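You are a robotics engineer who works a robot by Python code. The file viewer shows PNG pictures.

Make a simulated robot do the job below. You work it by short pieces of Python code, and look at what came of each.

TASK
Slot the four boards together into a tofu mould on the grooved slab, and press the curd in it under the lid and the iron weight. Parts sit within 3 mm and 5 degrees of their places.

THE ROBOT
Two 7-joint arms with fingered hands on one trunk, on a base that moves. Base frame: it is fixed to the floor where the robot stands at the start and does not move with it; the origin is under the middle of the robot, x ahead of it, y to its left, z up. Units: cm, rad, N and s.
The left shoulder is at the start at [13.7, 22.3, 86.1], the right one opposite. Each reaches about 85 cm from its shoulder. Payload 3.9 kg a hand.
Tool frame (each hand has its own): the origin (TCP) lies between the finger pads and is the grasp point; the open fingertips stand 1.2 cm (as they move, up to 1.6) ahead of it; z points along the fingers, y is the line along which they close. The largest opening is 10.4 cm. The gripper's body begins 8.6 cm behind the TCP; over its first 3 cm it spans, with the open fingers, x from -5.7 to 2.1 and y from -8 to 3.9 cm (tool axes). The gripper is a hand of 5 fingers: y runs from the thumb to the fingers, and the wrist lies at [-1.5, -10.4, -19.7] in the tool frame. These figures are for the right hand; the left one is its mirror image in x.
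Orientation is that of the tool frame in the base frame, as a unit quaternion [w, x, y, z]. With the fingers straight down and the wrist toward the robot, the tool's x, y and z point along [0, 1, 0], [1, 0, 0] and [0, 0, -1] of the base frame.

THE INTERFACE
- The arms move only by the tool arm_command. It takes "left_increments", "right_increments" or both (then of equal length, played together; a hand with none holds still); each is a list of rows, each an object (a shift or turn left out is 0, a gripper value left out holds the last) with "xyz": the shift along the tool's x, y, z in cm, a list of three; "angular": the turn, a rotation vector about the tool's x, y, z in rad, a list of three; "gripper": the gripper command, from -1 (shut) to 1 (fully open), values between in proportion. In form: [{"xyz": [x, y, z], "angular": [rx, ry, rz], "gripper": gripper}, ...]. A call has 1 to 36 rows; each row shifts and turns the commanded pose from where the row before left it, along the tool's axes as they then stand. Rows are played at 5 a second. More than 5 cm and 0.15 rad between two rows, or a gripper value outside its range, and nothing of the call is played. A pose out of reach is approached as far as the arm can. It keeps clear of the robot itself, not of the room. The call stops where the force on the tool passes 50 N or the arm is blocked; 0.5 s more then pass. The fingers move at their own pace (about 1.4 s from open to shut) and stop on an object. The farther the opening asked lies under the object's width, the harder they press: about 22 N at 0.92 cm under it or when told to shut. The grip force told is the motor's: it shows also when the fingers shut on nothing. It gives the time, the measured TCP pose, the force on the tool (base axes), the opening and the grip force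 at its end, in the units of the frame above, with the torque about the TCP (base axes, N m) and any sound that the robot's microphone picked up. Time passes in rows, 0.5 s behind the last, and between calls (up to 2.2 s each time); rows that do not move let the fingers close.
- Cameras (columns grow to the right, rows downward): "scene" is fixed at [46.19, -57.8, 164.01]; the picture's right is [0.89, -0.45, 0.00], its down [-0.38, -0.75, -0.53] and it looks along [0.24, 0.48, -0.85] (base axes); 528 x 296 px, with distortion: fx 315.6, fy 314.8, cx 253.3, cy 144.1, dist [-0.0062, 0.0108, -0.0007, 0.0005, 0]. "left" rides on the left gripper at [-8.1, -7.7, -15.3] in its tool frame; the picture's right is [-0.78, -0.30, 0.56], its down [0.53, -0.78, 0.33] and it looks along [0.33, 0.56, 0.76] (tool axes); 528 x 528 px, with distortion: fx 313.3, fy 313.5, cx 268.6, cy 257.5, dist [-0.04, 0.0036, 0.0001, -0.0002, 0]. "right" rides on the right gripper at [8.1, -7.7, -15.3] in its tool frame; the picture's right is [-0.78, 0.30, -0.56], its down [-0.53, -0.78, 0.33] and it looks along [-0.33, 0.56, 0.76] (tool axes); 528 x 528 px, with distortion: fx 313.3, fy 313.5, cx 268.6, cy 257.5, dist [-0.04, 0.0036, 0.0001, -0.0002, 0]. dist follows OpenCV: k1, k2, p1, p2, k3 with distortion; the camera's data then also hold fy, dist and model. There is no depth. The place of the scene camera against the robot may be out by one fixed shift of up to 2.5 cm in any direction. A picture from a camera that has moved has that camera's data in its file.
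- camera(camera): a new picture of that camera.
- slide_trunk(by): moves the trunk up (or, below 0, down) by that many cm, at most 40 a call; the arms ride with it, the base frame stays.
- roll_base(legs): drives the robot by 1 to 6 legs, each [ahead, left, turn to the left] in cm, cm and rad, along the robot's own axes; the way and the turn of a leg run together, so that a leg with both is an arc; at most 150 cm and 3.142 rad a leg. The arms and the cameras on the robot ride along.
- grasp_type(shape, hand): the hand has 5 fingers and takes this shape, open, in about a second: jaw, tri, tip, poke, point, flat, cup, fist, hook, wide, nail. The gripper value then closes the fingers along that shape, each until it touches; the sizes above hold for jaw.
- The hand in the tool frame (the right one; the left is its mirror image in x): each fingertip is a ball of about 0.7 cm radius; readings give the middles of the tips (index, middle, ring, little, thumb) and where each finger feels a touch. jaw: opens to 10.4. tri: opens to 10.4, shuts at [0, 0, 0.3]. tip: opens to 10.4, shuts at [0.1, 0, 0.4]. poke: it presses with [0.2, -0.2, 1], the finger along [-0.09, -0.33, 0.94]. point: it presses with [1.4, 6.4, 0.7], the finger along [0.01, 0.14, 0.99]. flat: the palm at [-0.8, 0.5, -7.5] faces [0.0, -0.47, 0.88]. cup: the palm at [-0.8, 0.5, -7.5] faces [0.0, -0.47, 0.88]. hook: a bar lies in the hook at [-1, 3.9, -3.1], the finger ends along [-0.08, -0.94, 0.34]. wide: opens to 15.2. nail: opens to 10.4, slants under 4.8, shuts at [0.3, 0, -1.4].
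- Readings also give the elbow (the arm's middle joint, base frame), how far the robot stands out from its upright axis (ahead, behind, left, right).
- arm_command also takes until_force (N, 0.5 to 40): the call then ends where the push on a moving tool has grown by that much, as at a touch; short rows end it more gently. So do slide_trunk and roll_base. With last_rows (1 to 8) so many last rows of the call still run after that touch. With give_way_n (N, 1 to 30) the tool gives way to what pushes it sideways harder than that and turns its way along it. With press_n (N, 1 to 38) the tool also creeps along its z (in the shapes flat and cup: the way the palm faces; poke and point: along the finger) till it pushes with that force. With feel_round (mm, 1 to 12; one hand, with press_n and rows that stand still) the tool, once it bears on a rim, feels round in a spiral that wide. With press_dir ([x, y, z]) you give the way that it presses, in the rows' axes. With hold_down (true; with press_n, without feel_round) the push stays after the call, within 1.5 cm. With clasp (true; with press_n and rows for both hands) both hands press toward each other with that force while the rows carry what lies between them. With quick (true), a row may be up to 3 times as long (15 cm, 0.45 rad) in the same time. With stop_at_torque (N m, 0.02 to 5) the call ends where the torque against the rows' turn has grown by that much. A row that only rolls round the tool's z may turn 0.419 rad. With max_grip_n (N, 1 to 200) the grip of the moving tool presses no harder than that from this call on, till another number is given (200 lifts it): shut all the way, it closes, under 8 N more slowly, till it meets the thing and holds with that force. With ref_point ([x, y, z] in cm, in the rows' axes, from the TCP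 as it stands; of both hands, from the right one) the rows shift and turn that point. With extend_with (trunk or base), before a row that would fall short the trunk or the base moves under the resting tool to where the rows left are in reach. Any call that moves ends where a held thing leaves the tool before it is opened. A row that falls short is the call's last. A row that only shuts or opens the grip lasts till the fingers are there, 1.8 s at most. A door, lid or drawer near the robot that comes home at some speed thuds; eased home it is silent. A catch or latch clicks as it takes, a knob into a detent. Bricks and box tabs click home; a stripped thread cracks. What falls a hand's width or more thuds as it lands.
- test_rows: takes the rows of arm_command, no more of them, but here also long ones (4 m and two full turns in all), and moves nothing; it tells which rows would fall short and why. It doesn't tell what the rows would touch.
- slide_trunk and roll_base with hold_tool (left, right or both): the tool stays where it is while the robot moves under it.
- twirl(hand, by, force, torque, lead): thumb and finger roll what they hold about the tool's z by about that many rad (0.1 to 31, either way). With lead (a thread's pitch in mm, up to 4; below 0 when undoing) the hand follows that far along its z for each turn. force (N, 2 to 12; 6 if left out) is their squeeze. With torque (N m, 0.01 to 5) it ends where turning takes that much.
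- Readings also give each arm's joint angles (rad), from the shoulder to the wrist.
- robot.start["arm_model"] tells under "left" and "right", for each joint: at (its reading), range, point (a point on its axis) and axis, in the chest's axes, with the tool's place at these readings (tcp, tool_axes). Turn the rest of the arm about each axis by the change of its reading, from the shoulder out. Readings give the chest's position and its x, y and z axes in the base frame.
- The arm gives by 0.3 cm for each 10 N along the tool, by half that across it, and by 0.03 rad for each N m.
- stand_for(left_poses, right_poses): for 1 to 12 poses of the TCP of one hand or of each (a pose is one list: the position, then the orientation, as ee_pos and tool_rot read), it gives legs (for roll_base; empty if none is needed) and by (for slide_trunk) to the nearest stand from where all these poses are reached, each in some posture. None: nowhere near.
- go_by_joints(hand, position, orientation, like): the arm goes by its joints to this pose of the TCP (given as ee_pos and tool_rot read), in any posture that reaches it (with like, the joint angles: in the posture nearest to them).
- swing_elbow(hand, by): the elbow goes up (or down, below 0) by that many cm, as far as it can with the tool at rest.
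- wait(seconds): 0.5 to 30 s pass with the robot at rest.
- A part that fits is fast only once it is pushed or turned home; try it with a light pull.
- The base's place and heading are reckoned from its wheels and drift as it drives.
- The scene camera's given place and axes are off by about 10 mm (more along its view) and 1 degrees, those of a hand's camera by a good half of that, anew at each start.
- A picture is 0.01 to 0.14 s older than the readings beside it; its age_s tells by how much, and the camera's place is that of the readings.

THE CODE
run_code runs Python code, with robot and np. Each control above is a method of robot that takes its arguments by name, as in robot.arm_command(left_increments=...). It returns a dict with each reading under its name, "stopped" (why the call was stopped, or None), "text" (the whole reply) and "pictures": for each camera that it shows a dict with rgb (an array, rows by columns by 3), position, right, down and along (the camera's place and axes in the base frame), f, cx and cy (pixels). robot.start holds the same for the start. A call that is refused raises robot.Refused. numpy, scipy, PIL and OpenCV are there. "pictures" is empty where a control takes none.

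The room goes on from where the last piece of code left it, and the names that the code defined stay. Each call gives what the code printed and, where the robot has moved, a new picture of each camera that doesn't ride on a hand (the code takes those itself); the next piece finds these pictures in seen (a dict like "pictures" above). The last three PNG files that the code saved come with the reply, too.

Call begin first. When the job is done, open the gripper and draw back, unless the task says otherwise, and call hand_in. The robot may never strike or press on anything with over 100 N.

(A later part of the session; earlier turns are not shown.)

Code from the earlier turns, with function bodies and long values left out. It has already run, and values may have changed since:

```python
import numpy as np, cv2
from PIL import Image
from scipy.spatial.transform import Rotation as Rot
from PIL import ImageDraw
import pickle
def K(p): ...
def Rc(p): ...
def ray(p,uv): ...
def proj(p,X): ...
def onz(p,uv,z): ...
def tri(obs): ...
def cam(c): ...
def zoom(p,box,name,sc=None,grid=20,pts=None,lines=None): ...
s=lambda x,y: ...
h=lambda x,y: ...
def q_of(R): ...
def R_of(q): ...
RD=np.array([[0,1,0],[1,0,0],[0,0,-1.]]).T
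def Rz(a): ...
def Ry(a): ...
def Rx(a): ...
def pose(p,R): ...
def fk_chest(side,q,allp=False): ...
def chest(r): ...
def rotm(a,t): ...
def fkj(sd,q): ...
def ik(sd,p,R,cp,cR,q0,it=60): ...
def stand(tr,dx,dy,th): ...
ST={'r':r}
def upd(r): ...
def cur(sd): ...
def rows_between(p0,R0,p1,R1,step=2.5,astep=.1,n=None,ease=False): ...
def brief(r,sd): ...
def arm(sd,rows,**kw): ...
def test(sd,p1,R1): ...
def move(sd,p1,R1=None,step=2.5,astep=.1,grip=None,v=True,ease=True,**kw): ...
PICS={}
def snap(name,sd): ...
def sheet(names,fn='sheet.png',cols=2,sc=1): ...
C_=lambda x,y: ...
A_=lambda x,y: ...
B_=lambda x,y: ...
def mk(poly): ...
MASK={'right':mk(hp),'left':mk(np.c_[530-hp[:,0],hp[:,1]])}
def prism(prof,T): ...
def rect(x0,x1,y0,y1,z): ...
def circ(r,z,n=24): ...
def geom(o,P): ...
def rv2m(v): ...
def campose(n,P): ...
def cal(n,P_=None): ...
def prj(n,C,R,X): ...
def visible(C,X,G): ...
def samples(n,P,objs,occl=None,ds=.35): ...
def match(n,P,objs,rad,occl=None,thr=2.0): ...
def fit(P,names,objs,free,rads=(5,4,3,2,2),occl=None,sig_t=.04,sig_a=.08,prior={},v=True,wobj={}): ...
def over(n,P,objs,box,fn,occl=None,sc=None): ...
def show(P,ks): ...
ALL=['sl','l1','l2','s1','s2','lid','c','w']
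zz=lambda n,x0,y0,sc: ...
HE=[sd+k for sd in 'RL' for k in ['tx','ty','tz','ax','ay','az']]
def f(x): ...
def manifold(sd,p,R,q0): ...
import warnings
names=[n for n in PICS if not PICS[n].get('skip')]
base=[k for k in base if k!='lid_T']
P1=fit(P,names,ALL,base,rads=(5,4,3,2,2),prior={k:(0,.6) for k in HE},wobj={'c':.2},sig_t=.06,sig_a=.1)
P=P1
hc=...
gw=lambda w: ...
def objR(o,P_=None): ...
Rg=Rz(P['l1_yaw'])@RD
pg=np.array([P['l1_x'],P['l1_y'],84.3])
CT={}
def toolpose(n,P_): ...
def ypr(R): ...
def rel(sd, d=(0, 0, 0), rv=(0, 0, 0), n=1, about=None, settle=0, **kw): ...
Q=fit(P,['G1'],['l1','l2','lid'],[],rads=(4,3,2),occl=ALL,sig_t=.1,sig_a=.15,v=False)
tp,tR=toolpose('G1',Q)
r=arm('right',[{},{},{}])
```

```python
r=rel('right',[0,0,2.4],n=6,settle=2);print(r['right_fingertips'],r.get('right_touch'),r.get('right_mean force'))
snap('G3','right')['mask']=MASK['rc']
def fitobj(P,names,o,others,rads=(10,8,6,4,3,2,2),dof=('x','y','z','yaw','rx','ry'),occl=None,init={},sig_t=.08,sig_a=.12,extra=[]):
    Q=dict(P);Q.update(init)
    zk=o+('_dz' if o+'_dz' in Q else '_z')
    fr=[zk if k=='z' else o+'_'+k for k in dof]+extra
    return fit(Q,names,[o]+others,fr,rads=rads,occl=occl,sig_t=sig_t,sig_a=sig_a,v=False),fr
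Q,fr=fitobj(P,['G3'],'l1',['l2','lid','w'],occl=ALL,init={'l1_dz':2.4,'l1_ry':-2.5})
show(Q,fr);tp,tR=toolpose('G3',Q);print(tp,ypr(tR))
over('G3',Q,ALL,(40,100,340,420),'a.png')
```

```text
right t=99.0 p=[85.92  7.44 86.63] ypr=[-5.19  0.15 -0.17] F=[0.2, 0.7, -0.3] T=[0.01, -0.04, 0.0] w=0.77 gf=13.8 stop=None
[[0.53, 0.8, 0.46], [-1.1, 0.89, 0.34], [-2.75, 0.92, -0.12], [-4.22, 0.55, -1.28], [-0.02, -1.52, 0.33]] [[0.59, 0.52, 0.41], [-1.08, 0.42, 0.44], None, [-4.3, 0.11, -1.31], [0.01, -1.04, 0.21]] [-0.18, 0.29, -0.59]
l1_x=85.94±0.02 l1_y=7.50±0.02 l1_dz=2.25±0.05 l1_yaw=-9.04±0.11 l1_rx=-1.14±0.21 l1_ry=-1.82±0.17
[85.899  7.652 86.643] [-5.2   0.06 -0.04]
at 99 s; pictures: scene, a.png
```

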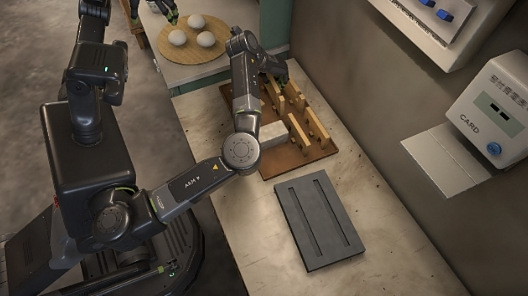

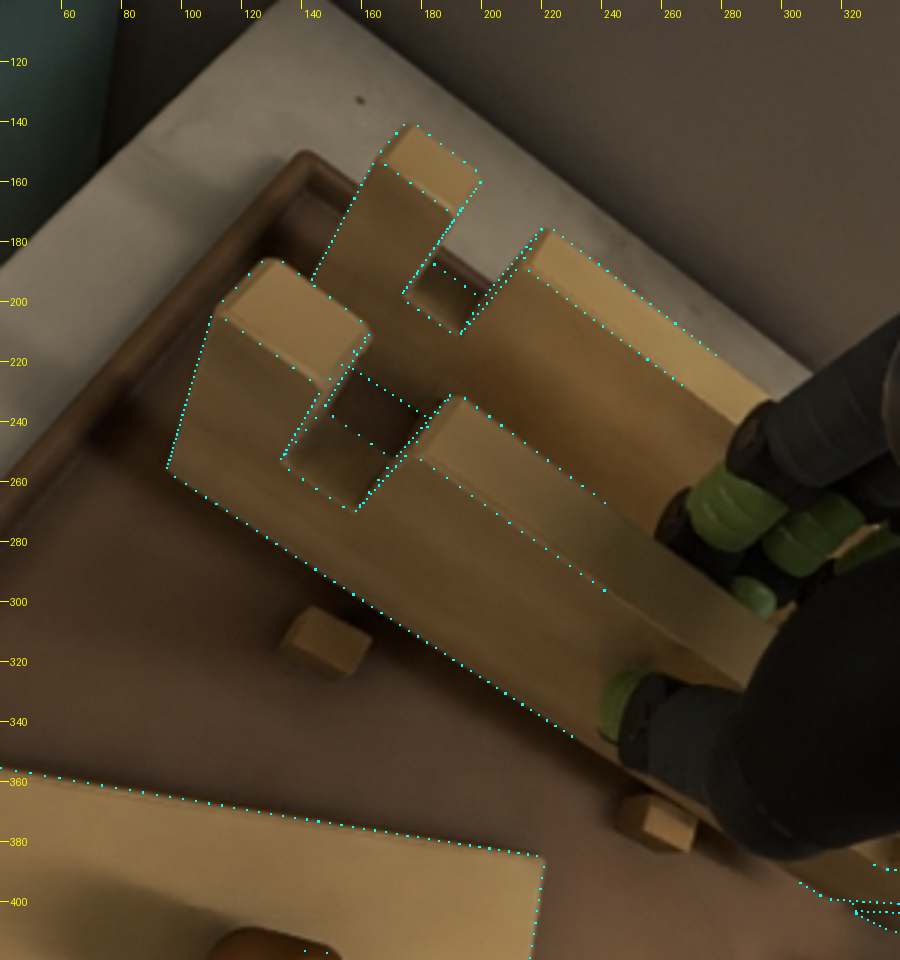

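```python
def inhand(o,Q,n):
    tp,tR=toolpose(n,Q);_,_,R,t=geom(o,Q);return tR.T@(t-tp),tR.T@R
def setpose(Q,o,t,R):
    y,ry,rx=Rot.from_matrix(R).as_euler('ZYX',degrees=True)
    Q.update({o+'_x':t[0],o+'_y':t[1],o+'_yaw':y,o+'_ry':ry,o+'_rx':rx})
    if o+'_dz' in Q: Q[o+'_dz']=t[2]-Q['tz']
    else: Q[o+'_z']=t[2]
def tool_for(H,t,R): tR=R@H[1].T; return np.array(t)-tR@H[0],tR
def slab(u,v,w): _,_,R,t=geom('sl',P); return t+R@np.array([u,v,w])
H=inhand('l1',Q,'G3');print(H)
RS=Rz(P['sl_yaw'])
tp,tR=cur('right')
move('right',tp+[-1,0,8],tR,step=1.5)
p1,R1=tool_for(H,slab(P['g_s']/2,0,8),RS)
print(test('right',p1,R1))
move('right',p1,R1,step=2.5)
p1,R1=tool_for(H,slab(P['g_s']/2,0,1.5),RS)
r=move('right',p1,R1,step=1.2);print(r['right_fingertips'],r.get('right_touch'),r['right_elbow'])
def lookpose(sd,C,tgt,uv,roll):
    # tool pose that puts the camera at C and tgt at pixel uv; roll (deg) about the sight line, 0 = tool z most nearly down
    t,Rt=CT[sd];d=Rt.T@np.array([(uv[0]-268.6)/313.3,(uv[1]-257.5)/313.5,1]);d/=np.linalg.norm(d)
    w=np.array(tgt,float)-C;w/=np.linalg.norm(w)
    def fr(a,b):
        b=b-a*(a@b);b/=np.linalg.norm(b);return np.c_[a,b,np.cross(a,b)]
    R=rotm(w,np.radians(roll))@fr(w,np.array([0,0,-1.]))@fr(d,np.array([0,0,1.])).T
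    return np.array(C)-R@t,R
cp,cR=chest(r)
for C in([70,-4,104],[66,-6,102],[74,-2,102]):
  for uv in[(380,200),(420,280),(300,130)]:
    for roll in(-30,0,30):
        p,R=lookpose('left',np.array(C,float),slab(0,0,3),uv,roll)
        q,e,mg,el=ik('left',p,R,cp,cR,r['left_joint angles'])
        if e<.3: print(C,uv,roll,p.round(1),ypr(R).round(0),round(mg,2),el.round(0))
```

```text
(array([-0.148,  0.057,  5.811]), array([[-0.067,  0.998,  0.021],
       [ 0.997,  0.068, -0.031],
       [-0.033,  0.019, -0.999]]))
right t=101.2 p=[85.12  7.42 94.72] ypr=[-5.27  0.08 -0.08] F=[0.7, -0.4, -0.6] T=[0.03, 0.01, 0.03] w=0.77 gf=14.5 stop=None err [-0.2   0.02 -0.09]
every row is in reach
right fingertips at the last pose, as now bent (base frame): [[80.3, -36.7, 94.0], [80.1, -38.3, 94.0], [80.0, -40.0, 94.4], [79.6, -41.5, 95.6], [77.9, -37.0, 94.2]]
right t=106.5 p=[ 79.39 -36.99  94.35] ypr=[-5.01  1.85  1.38] F=[0.2, 0.6, -1.0] T=[0.0, 0.01, 0.02] w=0.61 gf=13.9 stop=None err [-0.12 -0.16  0.37]
right t=108.8 p=[ 79.15 -37.26  88.34] ypr=[-5.49  1.86  1.53] F=[0.5, 0.1, -0.9] T=[0.01, -0.01, 0.02] w=0.61 gf=13.9 stop=None err [ 0.12  0.11 -0.12]
[[0.67, 0.94, 0.35], [-1.07, 0.88, 0.33], [-2.75, 0.92, -0.12], [-4.22, 0.55, -1.28], [-0.02, -1.52, 0.33]] [[0.7, 0.38, 0.46], [-1.1, 0.42, 0.39], None, [-4.25, 0.27, -1.19], [-0.02, -0.96, 0.31]] [44.74, -48.84, 94.09]
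[70, -4, 104] (380, 200) -30 [ 78.2 -14.1  89.8] [-51. -18. -28.] 0.57 [62. 28. 92.]
[70, -4, 104] (380, 200) 0 [ 80.8 -15.9  93.3] [-77. -25.  -2.] 0.45 [62. 24. 95.]
[70, -4, 104] (380, 200) 30 [ 81.1 -18.3  97.2] [-103.  -21.   26.] 0.36 [62. 21. 98.]
[70, -4, 104] (420, 280) -30 [ 80.6 -16.2  93.5] [-46. -32. -31.] 0.57 [62. 28. 91.]
[70, -4, 104] (420, 280) 0 [ 80.8 -18.5  97.3] [-80. -40.  -1.] 0.43 [62. 24. 93.]
[70, -4, 104] (420, 280) 30 [ 78.7 -20.9 100.6] [-114.  -33.   30.] 0.33 [62. 21. 96.]
[70, -4, 104] (300, 130) -30 [ 74.8 -12.3  87.3] [-65.  -5. -25.] 0.5 [62. 26. 94.]
[70, -4, 104] (300, 130) 0 [ 79.4 -13.2  89.8] [-84.  -8.   0.] 0.39 [62. 22. 98.]
[70, -4, 104] (300, 130) 30 [ 82.  -15.3  93.9] [-102.   -2.   25.] 0.32 [ 61.  20. 101.]
[66, -6, 102] (380, 200) -30 [ 75.6 -15.4  88.1] [-43. -19. -29.] 0.63 [62. 30. 91.]
[66, -6, 102] (380, 200) 0 [ 78.4 -16.6  91.7] [-69. -27.  -2.] 0.53 [62. 27. 94.]
[66, -6, 102] (380, 200) 30 [ 79.  -18.9  95.7] [-96. -23.  26.] 0.44 [62. 24. 97.]
[66, -6, 102] (420, 280) -30 [ 78.3 -17.   91.9] [-38. -33. -32.] 0.63 [61. 30. 90.]
[66, -6, 102] (420, 280) 0 [ 78.7 -19.2  95.8] [-72. -42.  -1.] 0.53 [62. 27. 92.]
[66, -6, 102] (420, 280) 30 [ 76.9 -21.7  99.2] [-107.  -34.   31.] 0.42 [62. 23. 95.]
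[66, -6, 102] (300, 130) -30 [ 72.1 -14.1  85.6] [-57.  -7. -26.] 0.56 [62. 28. 92.]
[66, -6, 102] (300, 130) 0 [ 76.6 -14.3  88.2] [-76.  -9.   0.] 0.47 [62. 25. 96.]
[66, -6, 102] (300, 130) 30 [ 79.5 -15.9  92.3] [-94.  -4.  26.] 0.39 [61. 22. 99.]
[74, -2, 102] (380, 200) -30 [ 80.9 -14.   88.5] [-58. -21. -30.] 0.49 [62. 26. 90.]
[74, -2, 102] (380, 200) 0 [ 83.3 -15.8  92.2] [-84. -29.  -2.] 0.37 [62. 22. 94.]
[74, -2, 102] (380, 200) 30 [ 83.3 -17.9  96.3] [-111.  -24.   27.] 0.3 [62. 20. 97.]
[74, -2, 102] (420, 280) -30 [ 83.1 -16.1  92.4] [-52. -35. -33.] 0.48 [62. 25. 89.]
[74, -2, 102] (420, 280) 0 [ 82.9 -18.2  96.4] [-87. -44.  -1.] 0.35 [62. 21. 92.]
[74, -2, 102] (420, 280) 30 [ 80.6 -20.   99.8] [-123.  -36.   32.] 0.27 [61. 19. 96.]
[74, -2, 102] (300, 130) -30 [ 77.8 -11.9  85.9] [-72.  -8. -26.] 0.42 [62. 23. 93.]
[74, -2, 102] (300, 130) 0 [ 82.2 -13.2  88.6] [-91. -11.   1.] 0.3 [62. 19. 97.]
[74, -2, 102] (300, 130) 30 [ 84.5 -15.3  92.8] [-109.   -6.   27.] 0.27 [61. 18. 99.]
at 109 s; pictures: scene
```

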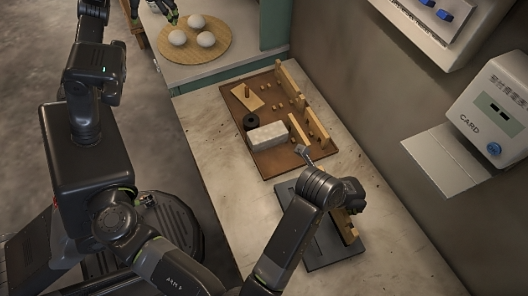

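```python
def Rypr(y,p,r): return Rz(y)@Ry(p)@Rx(r)@RD
LW=(np.array([76,-13,95.]),Rypr(-66,-24,-5))
LM=(np.array([66,10,101.]),Rypr(-50,-10,0))
print(test('left',*LM))
move('left',*LM,step=3);r=move('left',*LW);print(r['left_joint angles'],r['left_elbow'])
cnt=[0]
def look(o,H,others,sides=('right','left'),rads=(6,4,3,2,2),occl=None,mask='rc',lmask=None,boxR=(40,100,400,460),boxL=(280,60,528,340),extra=[],dof=('x','y','z','yaw','rx','ry')):
    ns=[]
    for sd in sides:
        cnt[0]+=1;n=sd[0].upper()+'v%d'%cnt[0];p=snap(n,sd);p['skip']=True;ns.append(n)
        if sd=='right': p['mask']=MASK[mask]
        else: p['mask']=np.maximum(MASK['left'],handmask(n,ns[0]))
    tp,tR=toolpose(ns[0],P);Q=dict(P);setpose(Q,o,tp+tR@H[0],tR@H[1])
    Q,fr=fitobj(Q,ns,o,others,rads=rads,occl=occl,extra=extra,dof=dof)
    show(Q,fr);report(o,Q)
    for n,b,fn in zip(ns,(boxR,boxL),('a.png','b.png')): over(n,Q,[o]+others,b,fn,occl=occl)
    return Q,ns,inhand(o,Q,ns[0])
def handmask(n,nr):
    # right hand as seen in picture n
    tp,tR=toolpose(nr,P);C,R=campose(n,P);m=np.zeros((528,528),np.uint8);w=PICS[nr]['rd']['right_grip_width']/2
    for b in[(-5.5,1.6,-2-w,2+w,-2,1.3),(-5.8,2.4,-5-w/2,3.8+w/2,-9,-2),(-6,3,-12,4,-22,-8),(5.5,10.5,-10,-5,-19,-13)]:
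        X=np.array([[x,y,z] for x in b[:2] for y in b[2:4] for z in b[4:]])@tR.T+tp
        X=X[((X-C)@R.T)[:,2]>2]
        if len(X)>2: cv2.fillConvexPoly(m,cv2.convexHull(np.clip(prj(n,C,R,X),-2000,2000).astype(np.int32)),1)
    return m
def report(o,Q):
    _,_,R,t=geom(o,Q);_,_,Rs,ts=geom('sl',Q)
    print(o,'in slab frame',(Rs.T@(t-ts)).round(3),'ypr',Rot.from_matrix(Rs.T@R).as_euler('ZYX',degrees=True).round(2))
Q,ns,H=look('l1',H,['sl','s1','s2','c'],boxL=(250,40,528,340));print(H)
```

```text
every row is in reach
left fingertips at the last pose, as now bent (base frame): [[69.4, 5.6, 101.6], [70.7, 6.6, 101.5], [72.1, 7.6, 101.9], [72.8, 9.1, 103.7], [62.4, 14.8, 99.6]]
left t=111.5 p=[ 66.26  10.11 101.  ] ypr=[-49.87  -9.59   0.16] F=[-0.1, 0.7, -0.2] T=[-0.01, 0.01, 0.01] w=10.37 gf=0.0 stop=None err [-0.26 -0.11  0.  ]
left t=115.5 p=[ 75.83 -12.66  94.96] ypr=[-65.83 -24.17  -4.77] F=[0.5, 0.2, -0.6] T=[0.0, 0.04, 0.01] w=10.37 gf=0.1 stop=None err [ 0.17 -0.34  0.04]
[1.943, 0.222, -1.089, 1.501, 1.496, -0.988, 0.145] [61.78, 29.9, 94.77]
l1_x=79.09±0.01 l1_y=-37.20±0.02 l1_dz=3.90±0.04 l1_yaw=-7.93±0.07 l1_rx=1.07±0.18 l1_ry=-0.83±0.14
l1 in slab frame [ 3.856 -0.04   1.564] ypr [ 1.46 -0.83  1.07]
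(array([-0.108,  0.09 ,  5.792]), array([[-0.039,  0.999,  0.008],
       [ 0.998,  0.039, -0.046],
       [-0.046,  0.007, -0.999]]))
at 115 s; pictures: scene, a.png, b.png
```

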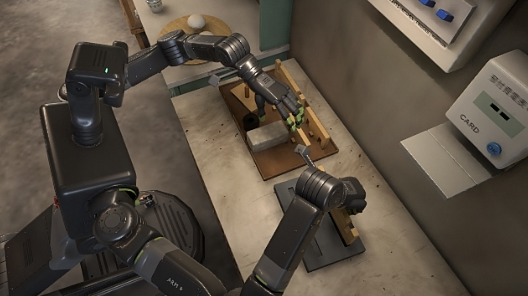

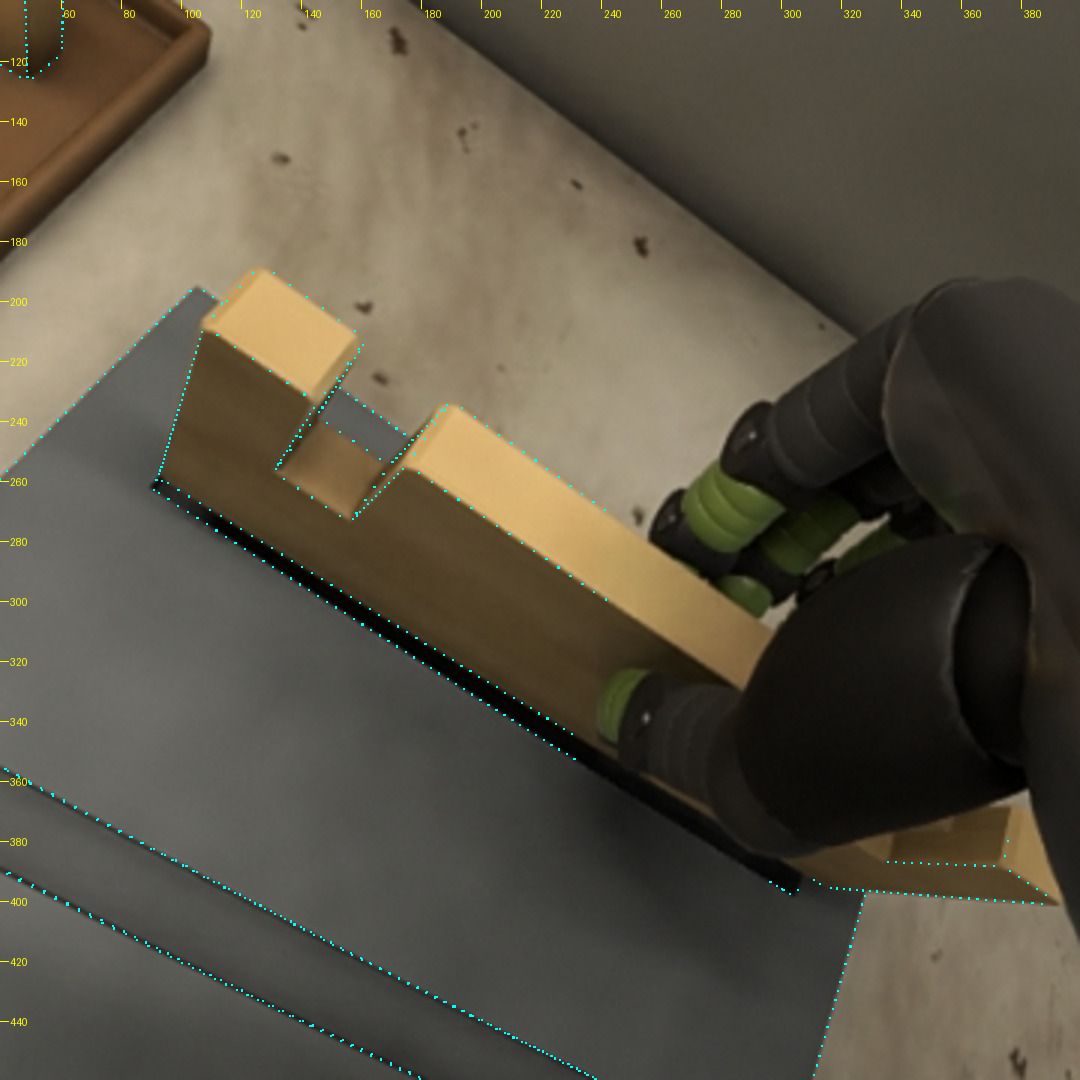

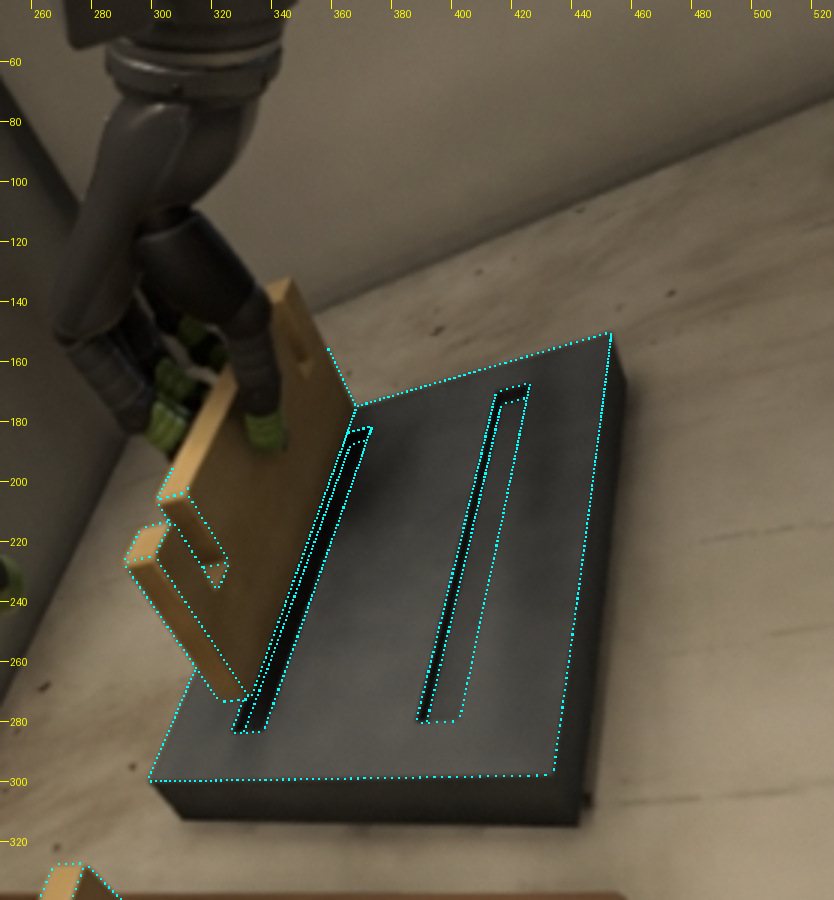

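```python
def servo(o,Q,t1,R1,n=3,sd='right',**kw):
    _,_,R,t=geom(o,Q)
    return rel(sd,np.array(t1)-t,Rot.from_matrix(R1@R.T).as_rotvec(degrees=True),n=n,about=t,settle=2,**kw)
servo('l1',Q,slab(P['g_s']/2,0,.45),RS,n=4)
Q,ns,H=look('l1',H,['sl','s1','s2','c'],boxL=(250,100,480,340),rads=(4,3,2,2));print(H)
```

```text
right t=116.7 p=[ 79.48 -37.08  87.19] ypr=[-6.96  2.62  0.33] F=[0.0, -0.2, -0.9] T=[0.03, -0.01, -0.02] w=0.62 gf=14.1 stop=None
l1_x=79.32±0.01 l1_y=-37.21±0.02 l1_dz=2.83±0.03 l1_yaw=-9.92±0.07 l1_rx=-0.71±0.17 l1_ry=-0.73±0.14
l1 in slab frame [ 4.091 -0.014  0.497] ypr [-0.53 -0.73 -0.71]
(array([-0.182,  0.123,  5.778]), array([[-0.05 ,  0.999,  0.02 ],
       [ 0.997,  0.051, -0.055],
       [-0.056,  0.017, -0.998]]))
at 117 s; pictures: scene, a.png, b.png
```

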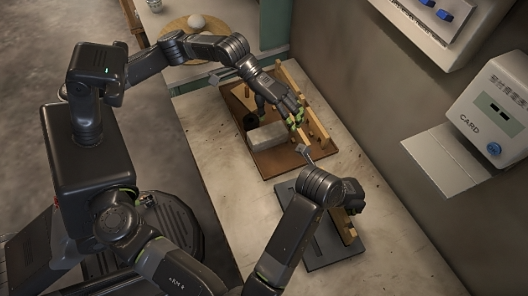

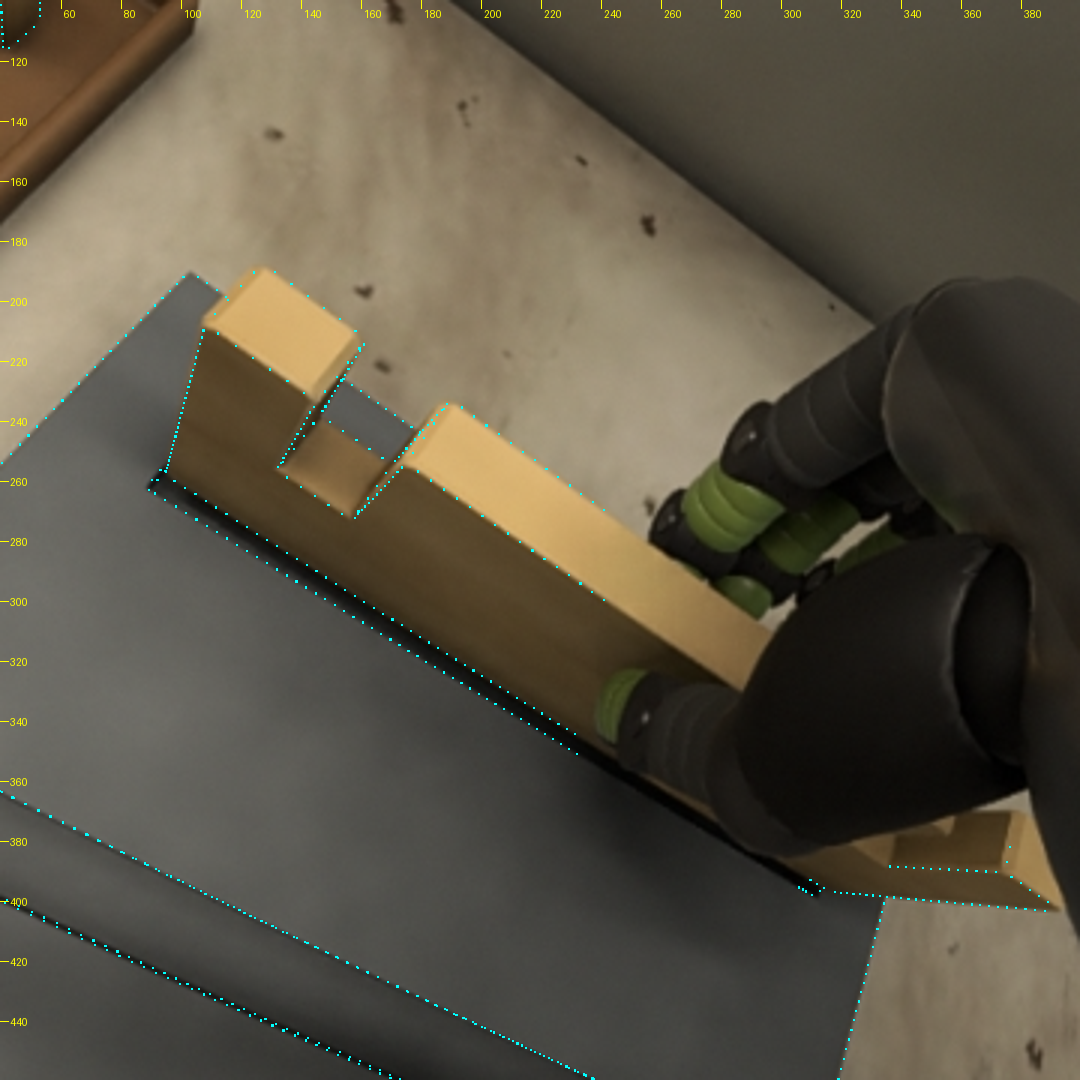

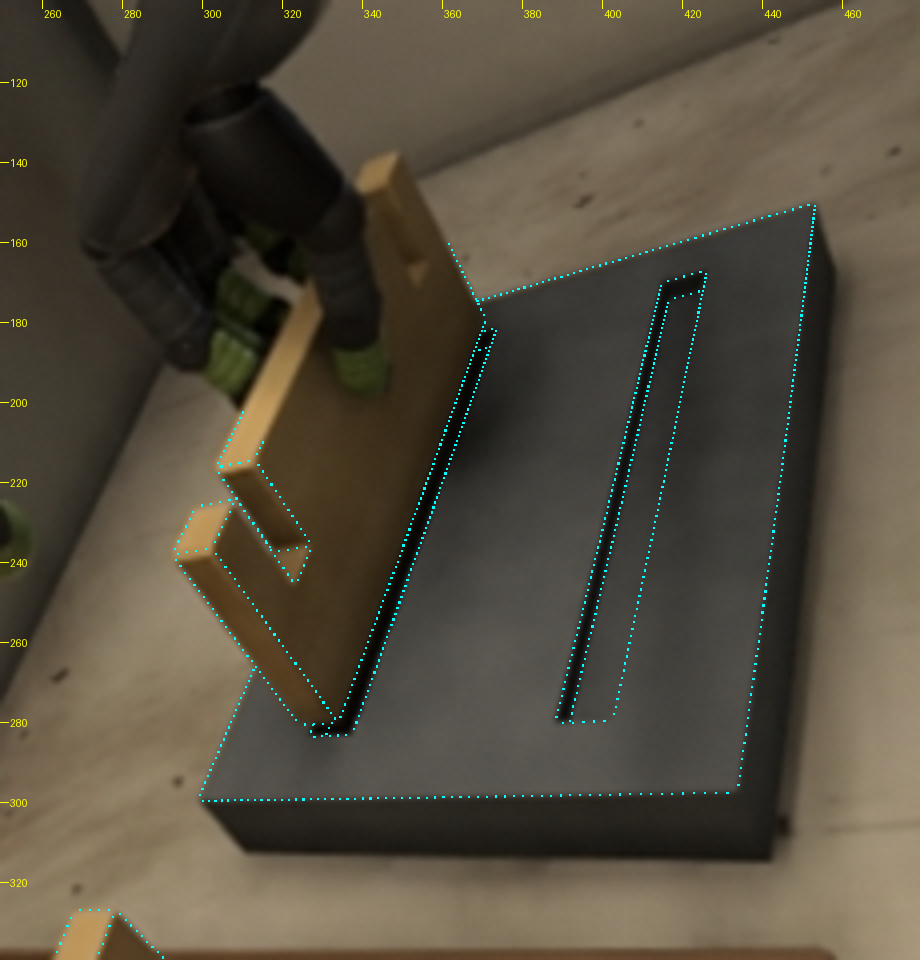

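```python
def over(n,P,objs,box,fn,occl=None,sc=None,gam=.6,ds=.4):
    S=samples(n,P,objs,occl,ds=ds); x0,y0,x1,y1=box
    p=dict(PICS[n]);a=p['rgb'].astype(float)/255;a=np.clip(a/np.percentile(a[y0:y1,x0:x1],99.7),0,1)**gam;p['rgb']=(a*255).astype(np.uint8)
    sc=zoom(p,box,fn,sc,20); im=Image.open(fn);d=ImageDraw.Draw(im)
    for s in S.values():
        for u,v in s['uv']:
            a,b=(u-x0+.5)*sc,(v-y0+.5)*sc;d.rectangle([a-.6,b-.6,a+.6,b+.6],fill=(0,255,255))
    im.save(fn)
over(ns[0],Q,['l1','sl'],(70,170,250,360),'a.png');over(ns[1],Q,['l1','sl'],(280,130,400,300),'b.png');over(ns[0],Q,['l1','sl'],(270,340,410,430),'c.png')
for n in ns: print(n,np.array([Q[n+q+k] for q in('_t','_a') for k in 'xyz']))
```

```text
Rv3 [ 0.057  0.059 -0.045 -0.032 -0.017 -0.065]
Lv4 [ 0.007 -0.005 -0.05   0.049 -0.04   0.069]
at 117 s; pictures: a.png, b.png, c.png
```

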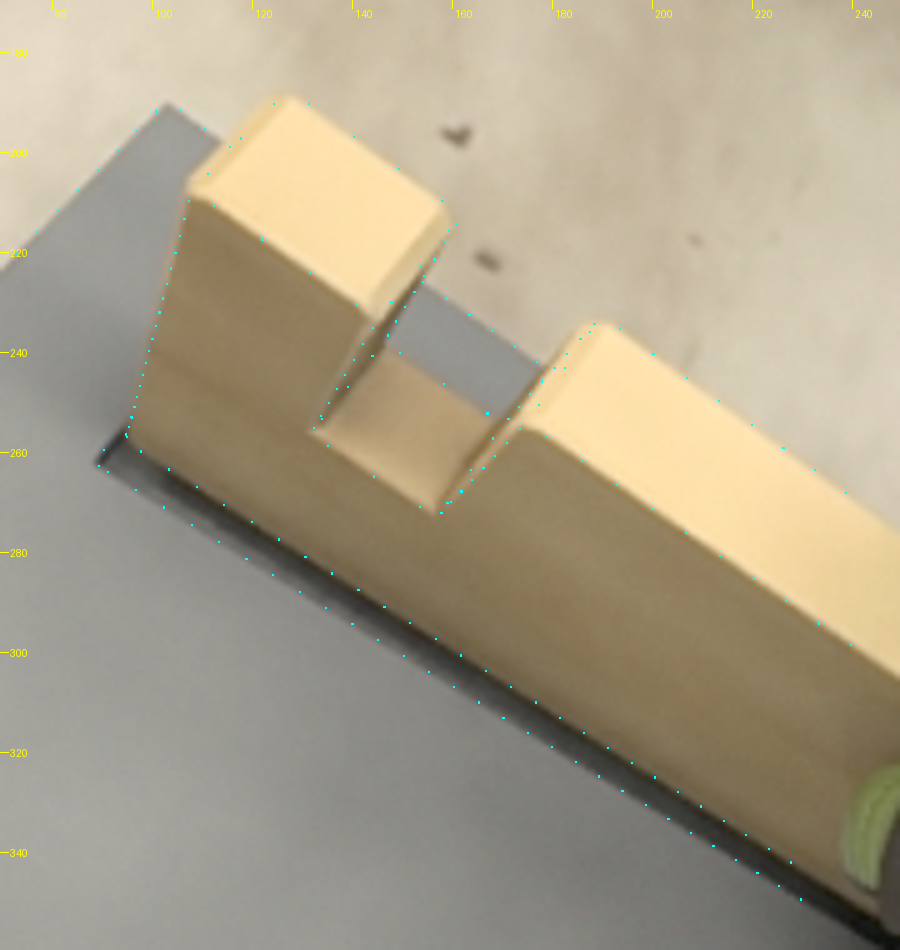

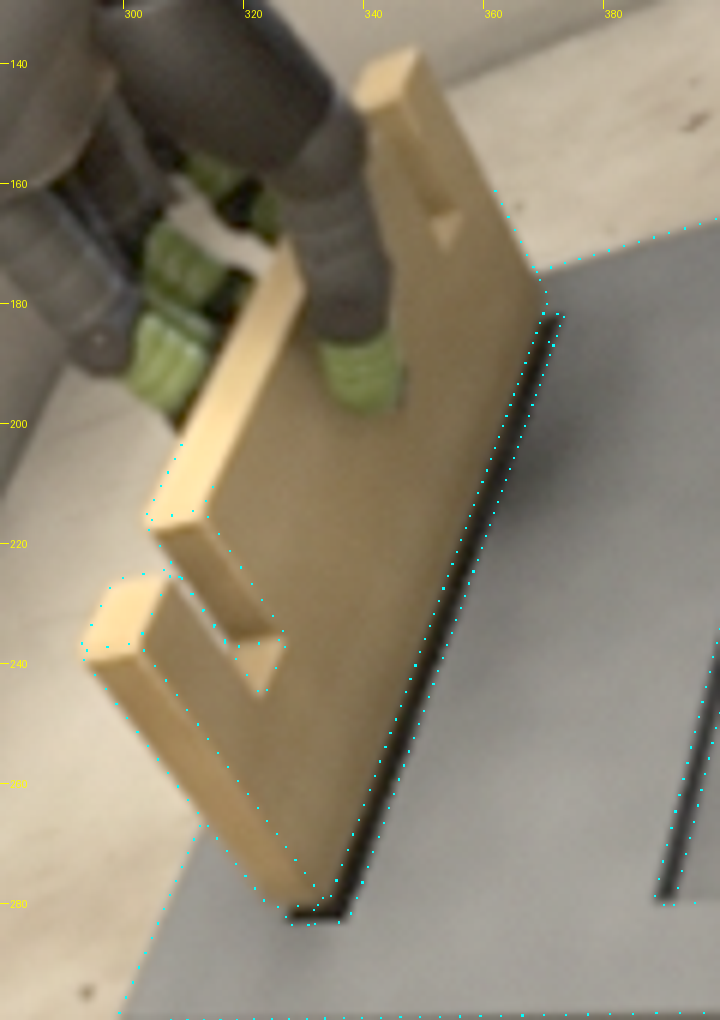

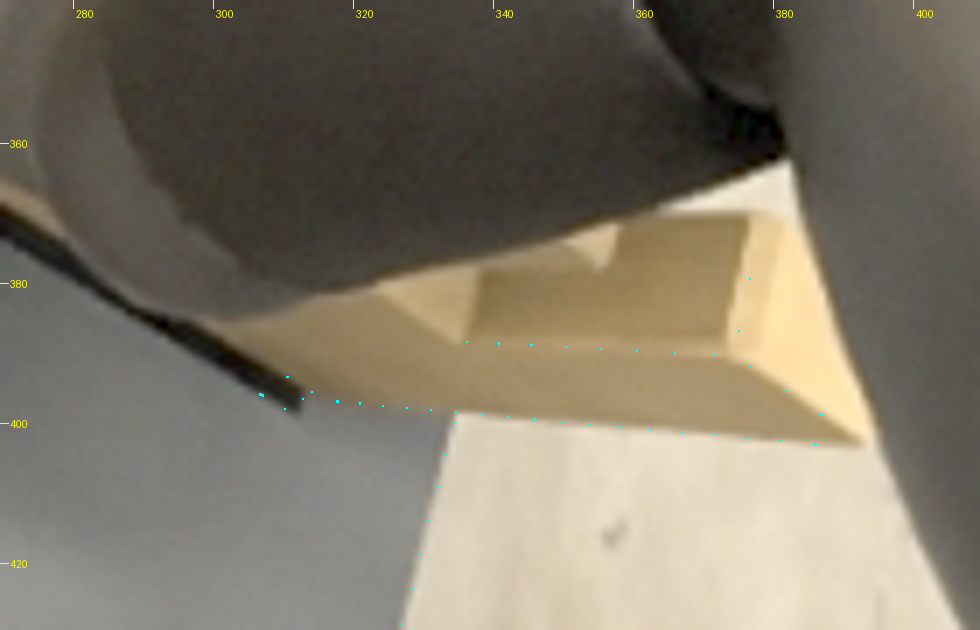

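```python
def prism(prof,T):
    E=[];n=len(prof);zs=[p[1] for p in prof]
    for i in range(n):
        a,b=prof[i],prof[(i+1)%n]
        for x in(-T/2,T/2): E.append([(x,a[0],a[1]),(x,b[0],b[1])])
        if i in(4,5,8,9): E.append([(-T/2,a[0],a[1]),(T/2,a[0],a[1])])
    return E
def handmask(n,nr):
    tp,tR=toolpose(nr,P);C,R=campose(n,P);m=np.zeros((528,528),np.uint8);rd=PICS[nr]['rd'];tips=np.array(rd['right_fingertips'])
    caps=[(tips[4],tips[4]+[0,-1.2,-2.5],.95),(tips[4]+[0,-1.2,-2.5],np.array([0,-3.5,-8]),1.7)]
    for t in tips[:4]: caps+=[(t,t+[0,1.8,-2],.95),(t+[0,1.8,-2],np.array([t[0],3,-7]),1.1)]
    caps+=[(np.array([-1.5,1,-8]),np.array([-1.5,-10,-20]),4.5),(np.array([8,-7.7,-15.3]),np.array([8,-8,-17]),2.5)]
    for a,b,rad in caps:
        for f_ in np.linspace(0,1,12):
            X=tp+tR@(a+(b-a)*f_);z=(R@(X-C))[2]
            if z>3:
                uv=np.clip(prj(n,C,R,X),-3000,3000);cv2.circle(m,(int(uv[0]),int(uv[1])),int(rad*313/z+1.5),1,-1)
    return m
for nr,nl in(('Rv1','Lv2'),('Rv3','Lv4')):
    PICS[nl]['mask']=np.maximum(MASK['left'],handmask(nl,nr))
    tp,tR=toolpose(nr,P);Q=dict(P);setpose(Q,'l1',tp+tR@H[0],tR@H[1])
    Q,fr=fitobj(Q,[nr,nl],'l1',['sl'],rads=(5,4,3,3,2,2));report('l1',Q);h_=inhand('l1',Q,nr);print(h_[0],h_[1][0],h_[1][1])
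over(ns[0],Q,['l1','sl'],(70,170,410,430),'a.png');over(ns[1],Q,['l1','sl'],(280,130,400,300),'b.png')
```

```text
l1 in slab frame [ 3.853 -0.043  1.588] ypr [ 1.51 -0.84  1.06]
[-0.113  0.085  5.771] [-0.038  0.999  0.009] [ 0.998  0.039 -0.046]
l1 in slab frame [ 4.088 -0.013  0.515] ypr [-0.49 -0.72 -0.72]
[-0.183  0.119  5.762] [-0.05   0.999  0.02 ] [ 0.997  0.051 -0.055]
at 117 s; pictures: a.png, b.png
```

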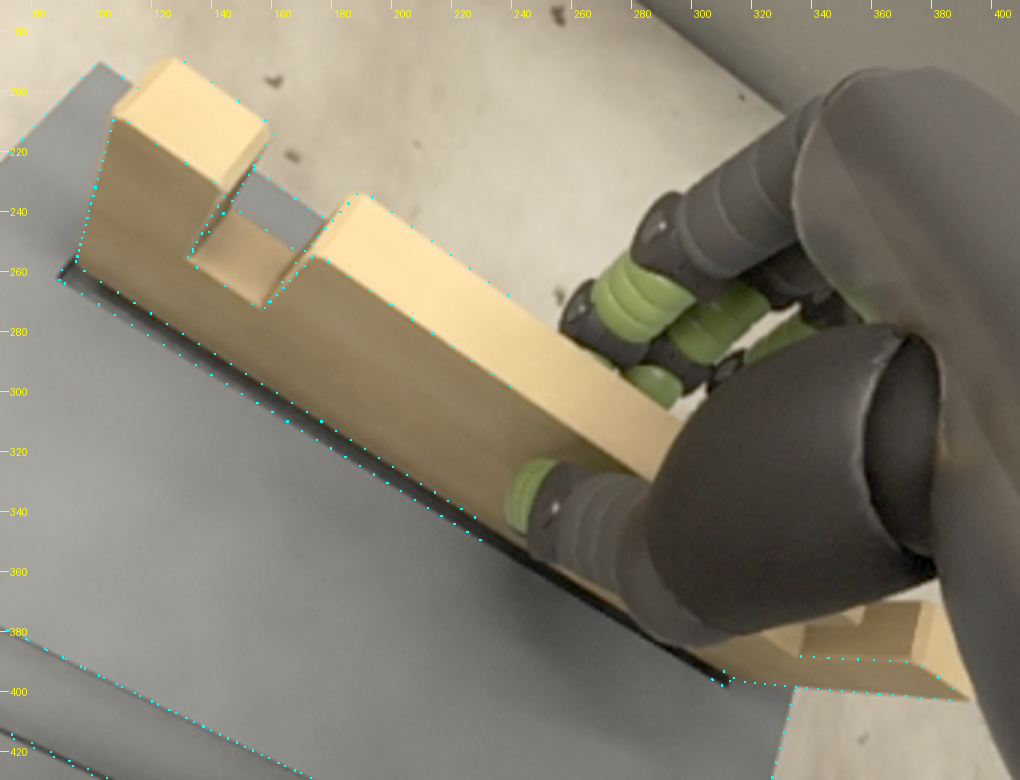

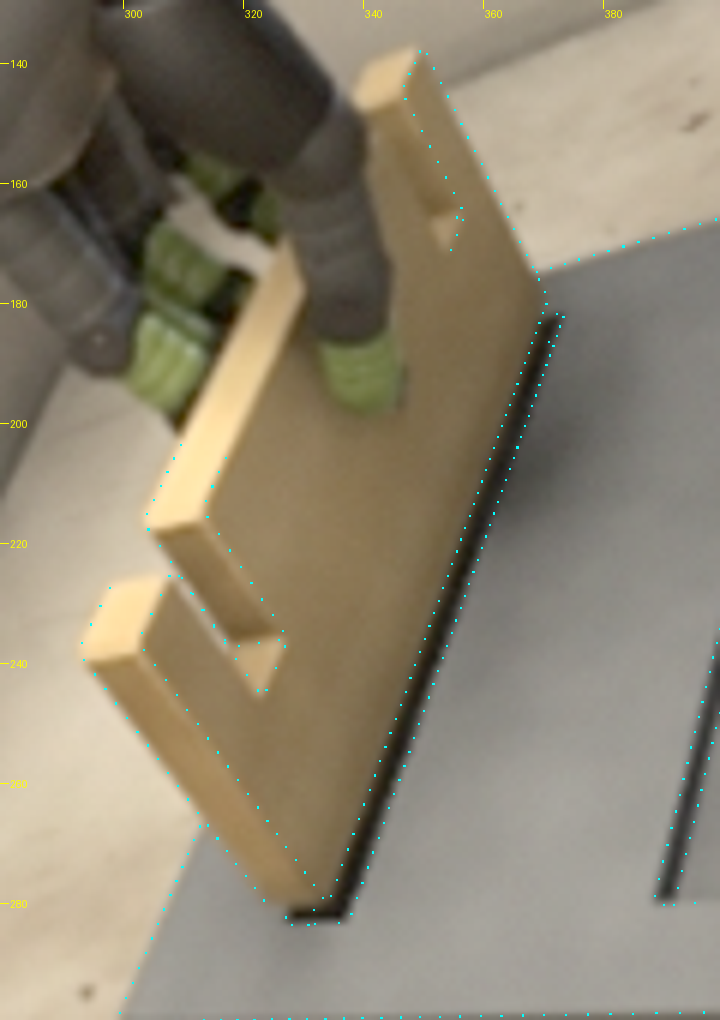

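```python
H=inhand('l1',Q,ns[0])
servo('l1',Q,slab(P['g_s']/2,0,.3),RS,n=2)
Q,ns,H=look('l1',H,['sl'],boxL=(280,130,400,300),boxR=(70,170,410,430),rads=(4,3,2,2));print(H)
```

```text
right t=117.6 p=[ 79.27 -37.22  87.11] ypr=[-6.86  3.08  1.2 ] F=[0.8, 0.1, -1.2] T=[-0.02, 0.02, -0.05] w=0.61 gf=13.6 stop=None
l1_x=79.12±0.02 l1_y=-37.23±0.02 l1_dz=2.66±0.03 l1_yaw=-9.95±0.08 l1_rx=-0.08±0.17 l1_ry=-0.24±0.16
l1 in slab frame [ 3.897 -0.069  0.324] ypr [-0.56 -0.24 -0.08]
(array([-0.197,  0.122,  5.745]), array([[-0.051,  0.998,  0.023],
       [ 0.997,  0.052, -0.058],
       [-0.059,  0.02 , -0.998]]))
at 118 s; pictures: scene, a.png, b.png
```

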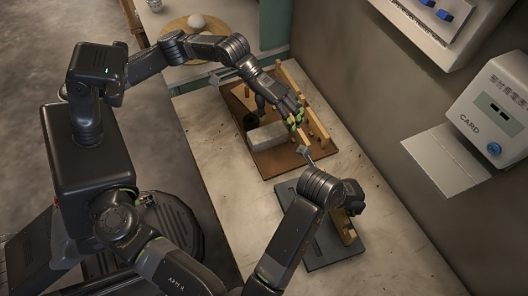

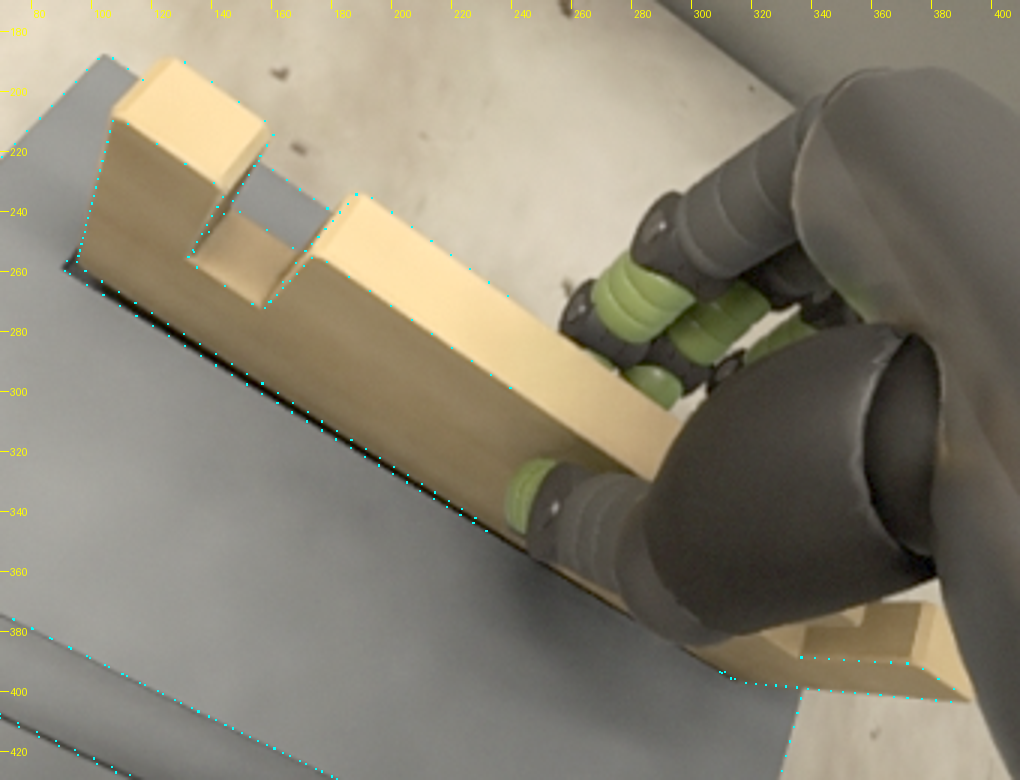

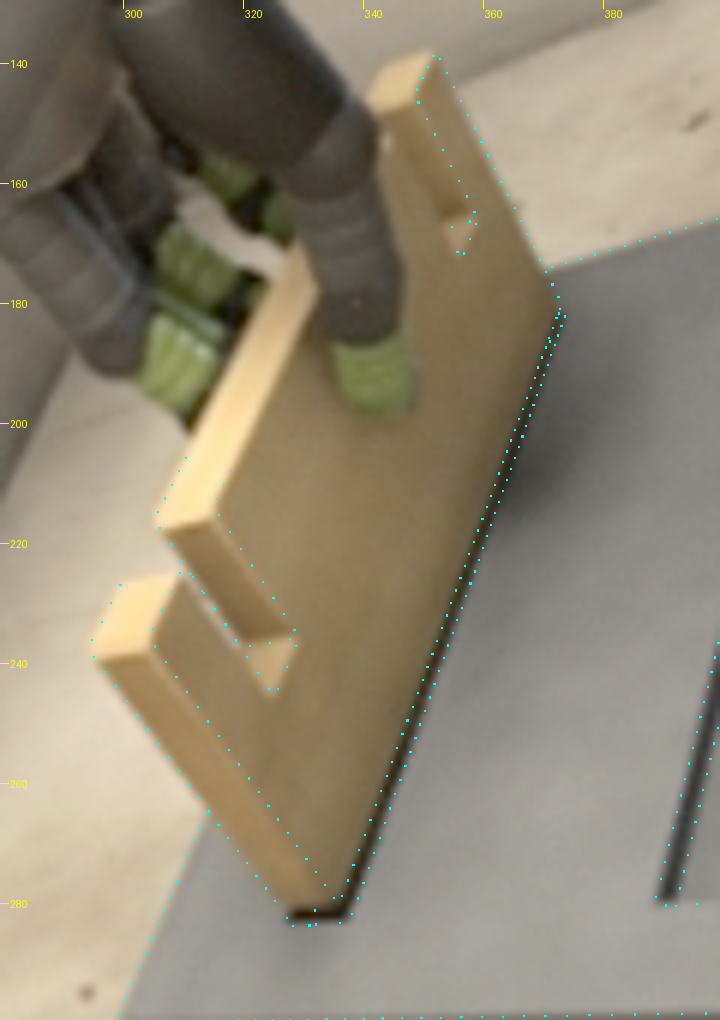

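```python
servo('l1',Q,slab(P['g_s']/2,0,.3),RS,n=1)
r=rel('right',[0,0,-1.3],n=13,until_force=4)
r=upd(robot.wait(seconds=.5));print(r['right_mean force'])
Q,ns,H=look('l1',H,['sl'],boxL=(280,130,400,300),boxR=(70,170,410,430),rads=(4,3,2,2));print(H)
```

```text
right t=118.3 p=[ 79.41 -37.21  86.88] ypr=[-6.29  3.32  1.28] F=[-0.2, 0.3, -1.9] T=[-0.01, -0.01, -0.01] w=0.61 gf=14.1 stop=None
right t=121.6 p=[ 79.51 -37.14  85.97] ypr=[-6.21  3.48  1.27] F=[0.8, 0.8, 0.1] T=[0.02, -0.02, -0.05] w=0.61 gf=14.0 stop=stopped in row 13 (right hand): the force on the tool changed by as much as was asked; the commanded pose now lies on the row's line, as far along as the tool got
[-0.03, 0.22, -0.17]
l1_x=79.18±0.03 l1_y=-37.13±0.02 l1_dz=1.60±0.04 l1_yaw=-9.07±0.08 l1_rx=0.26±0.19 l1_ry=-0.04±0.29
l1 in slab frame [ 3.939  0.045 -0.733] ypr [ 0.31 -0.04  0.26]
(array([-0.167,  0.124,  5.753]), array([[-0.048,  0.999,  0.018],
       [ 0.997,  0.049, -0.06 ],
       [-0.061,  0.015, -0.998]]))
at 122 s; pictures: scene, a.png, b.png
```

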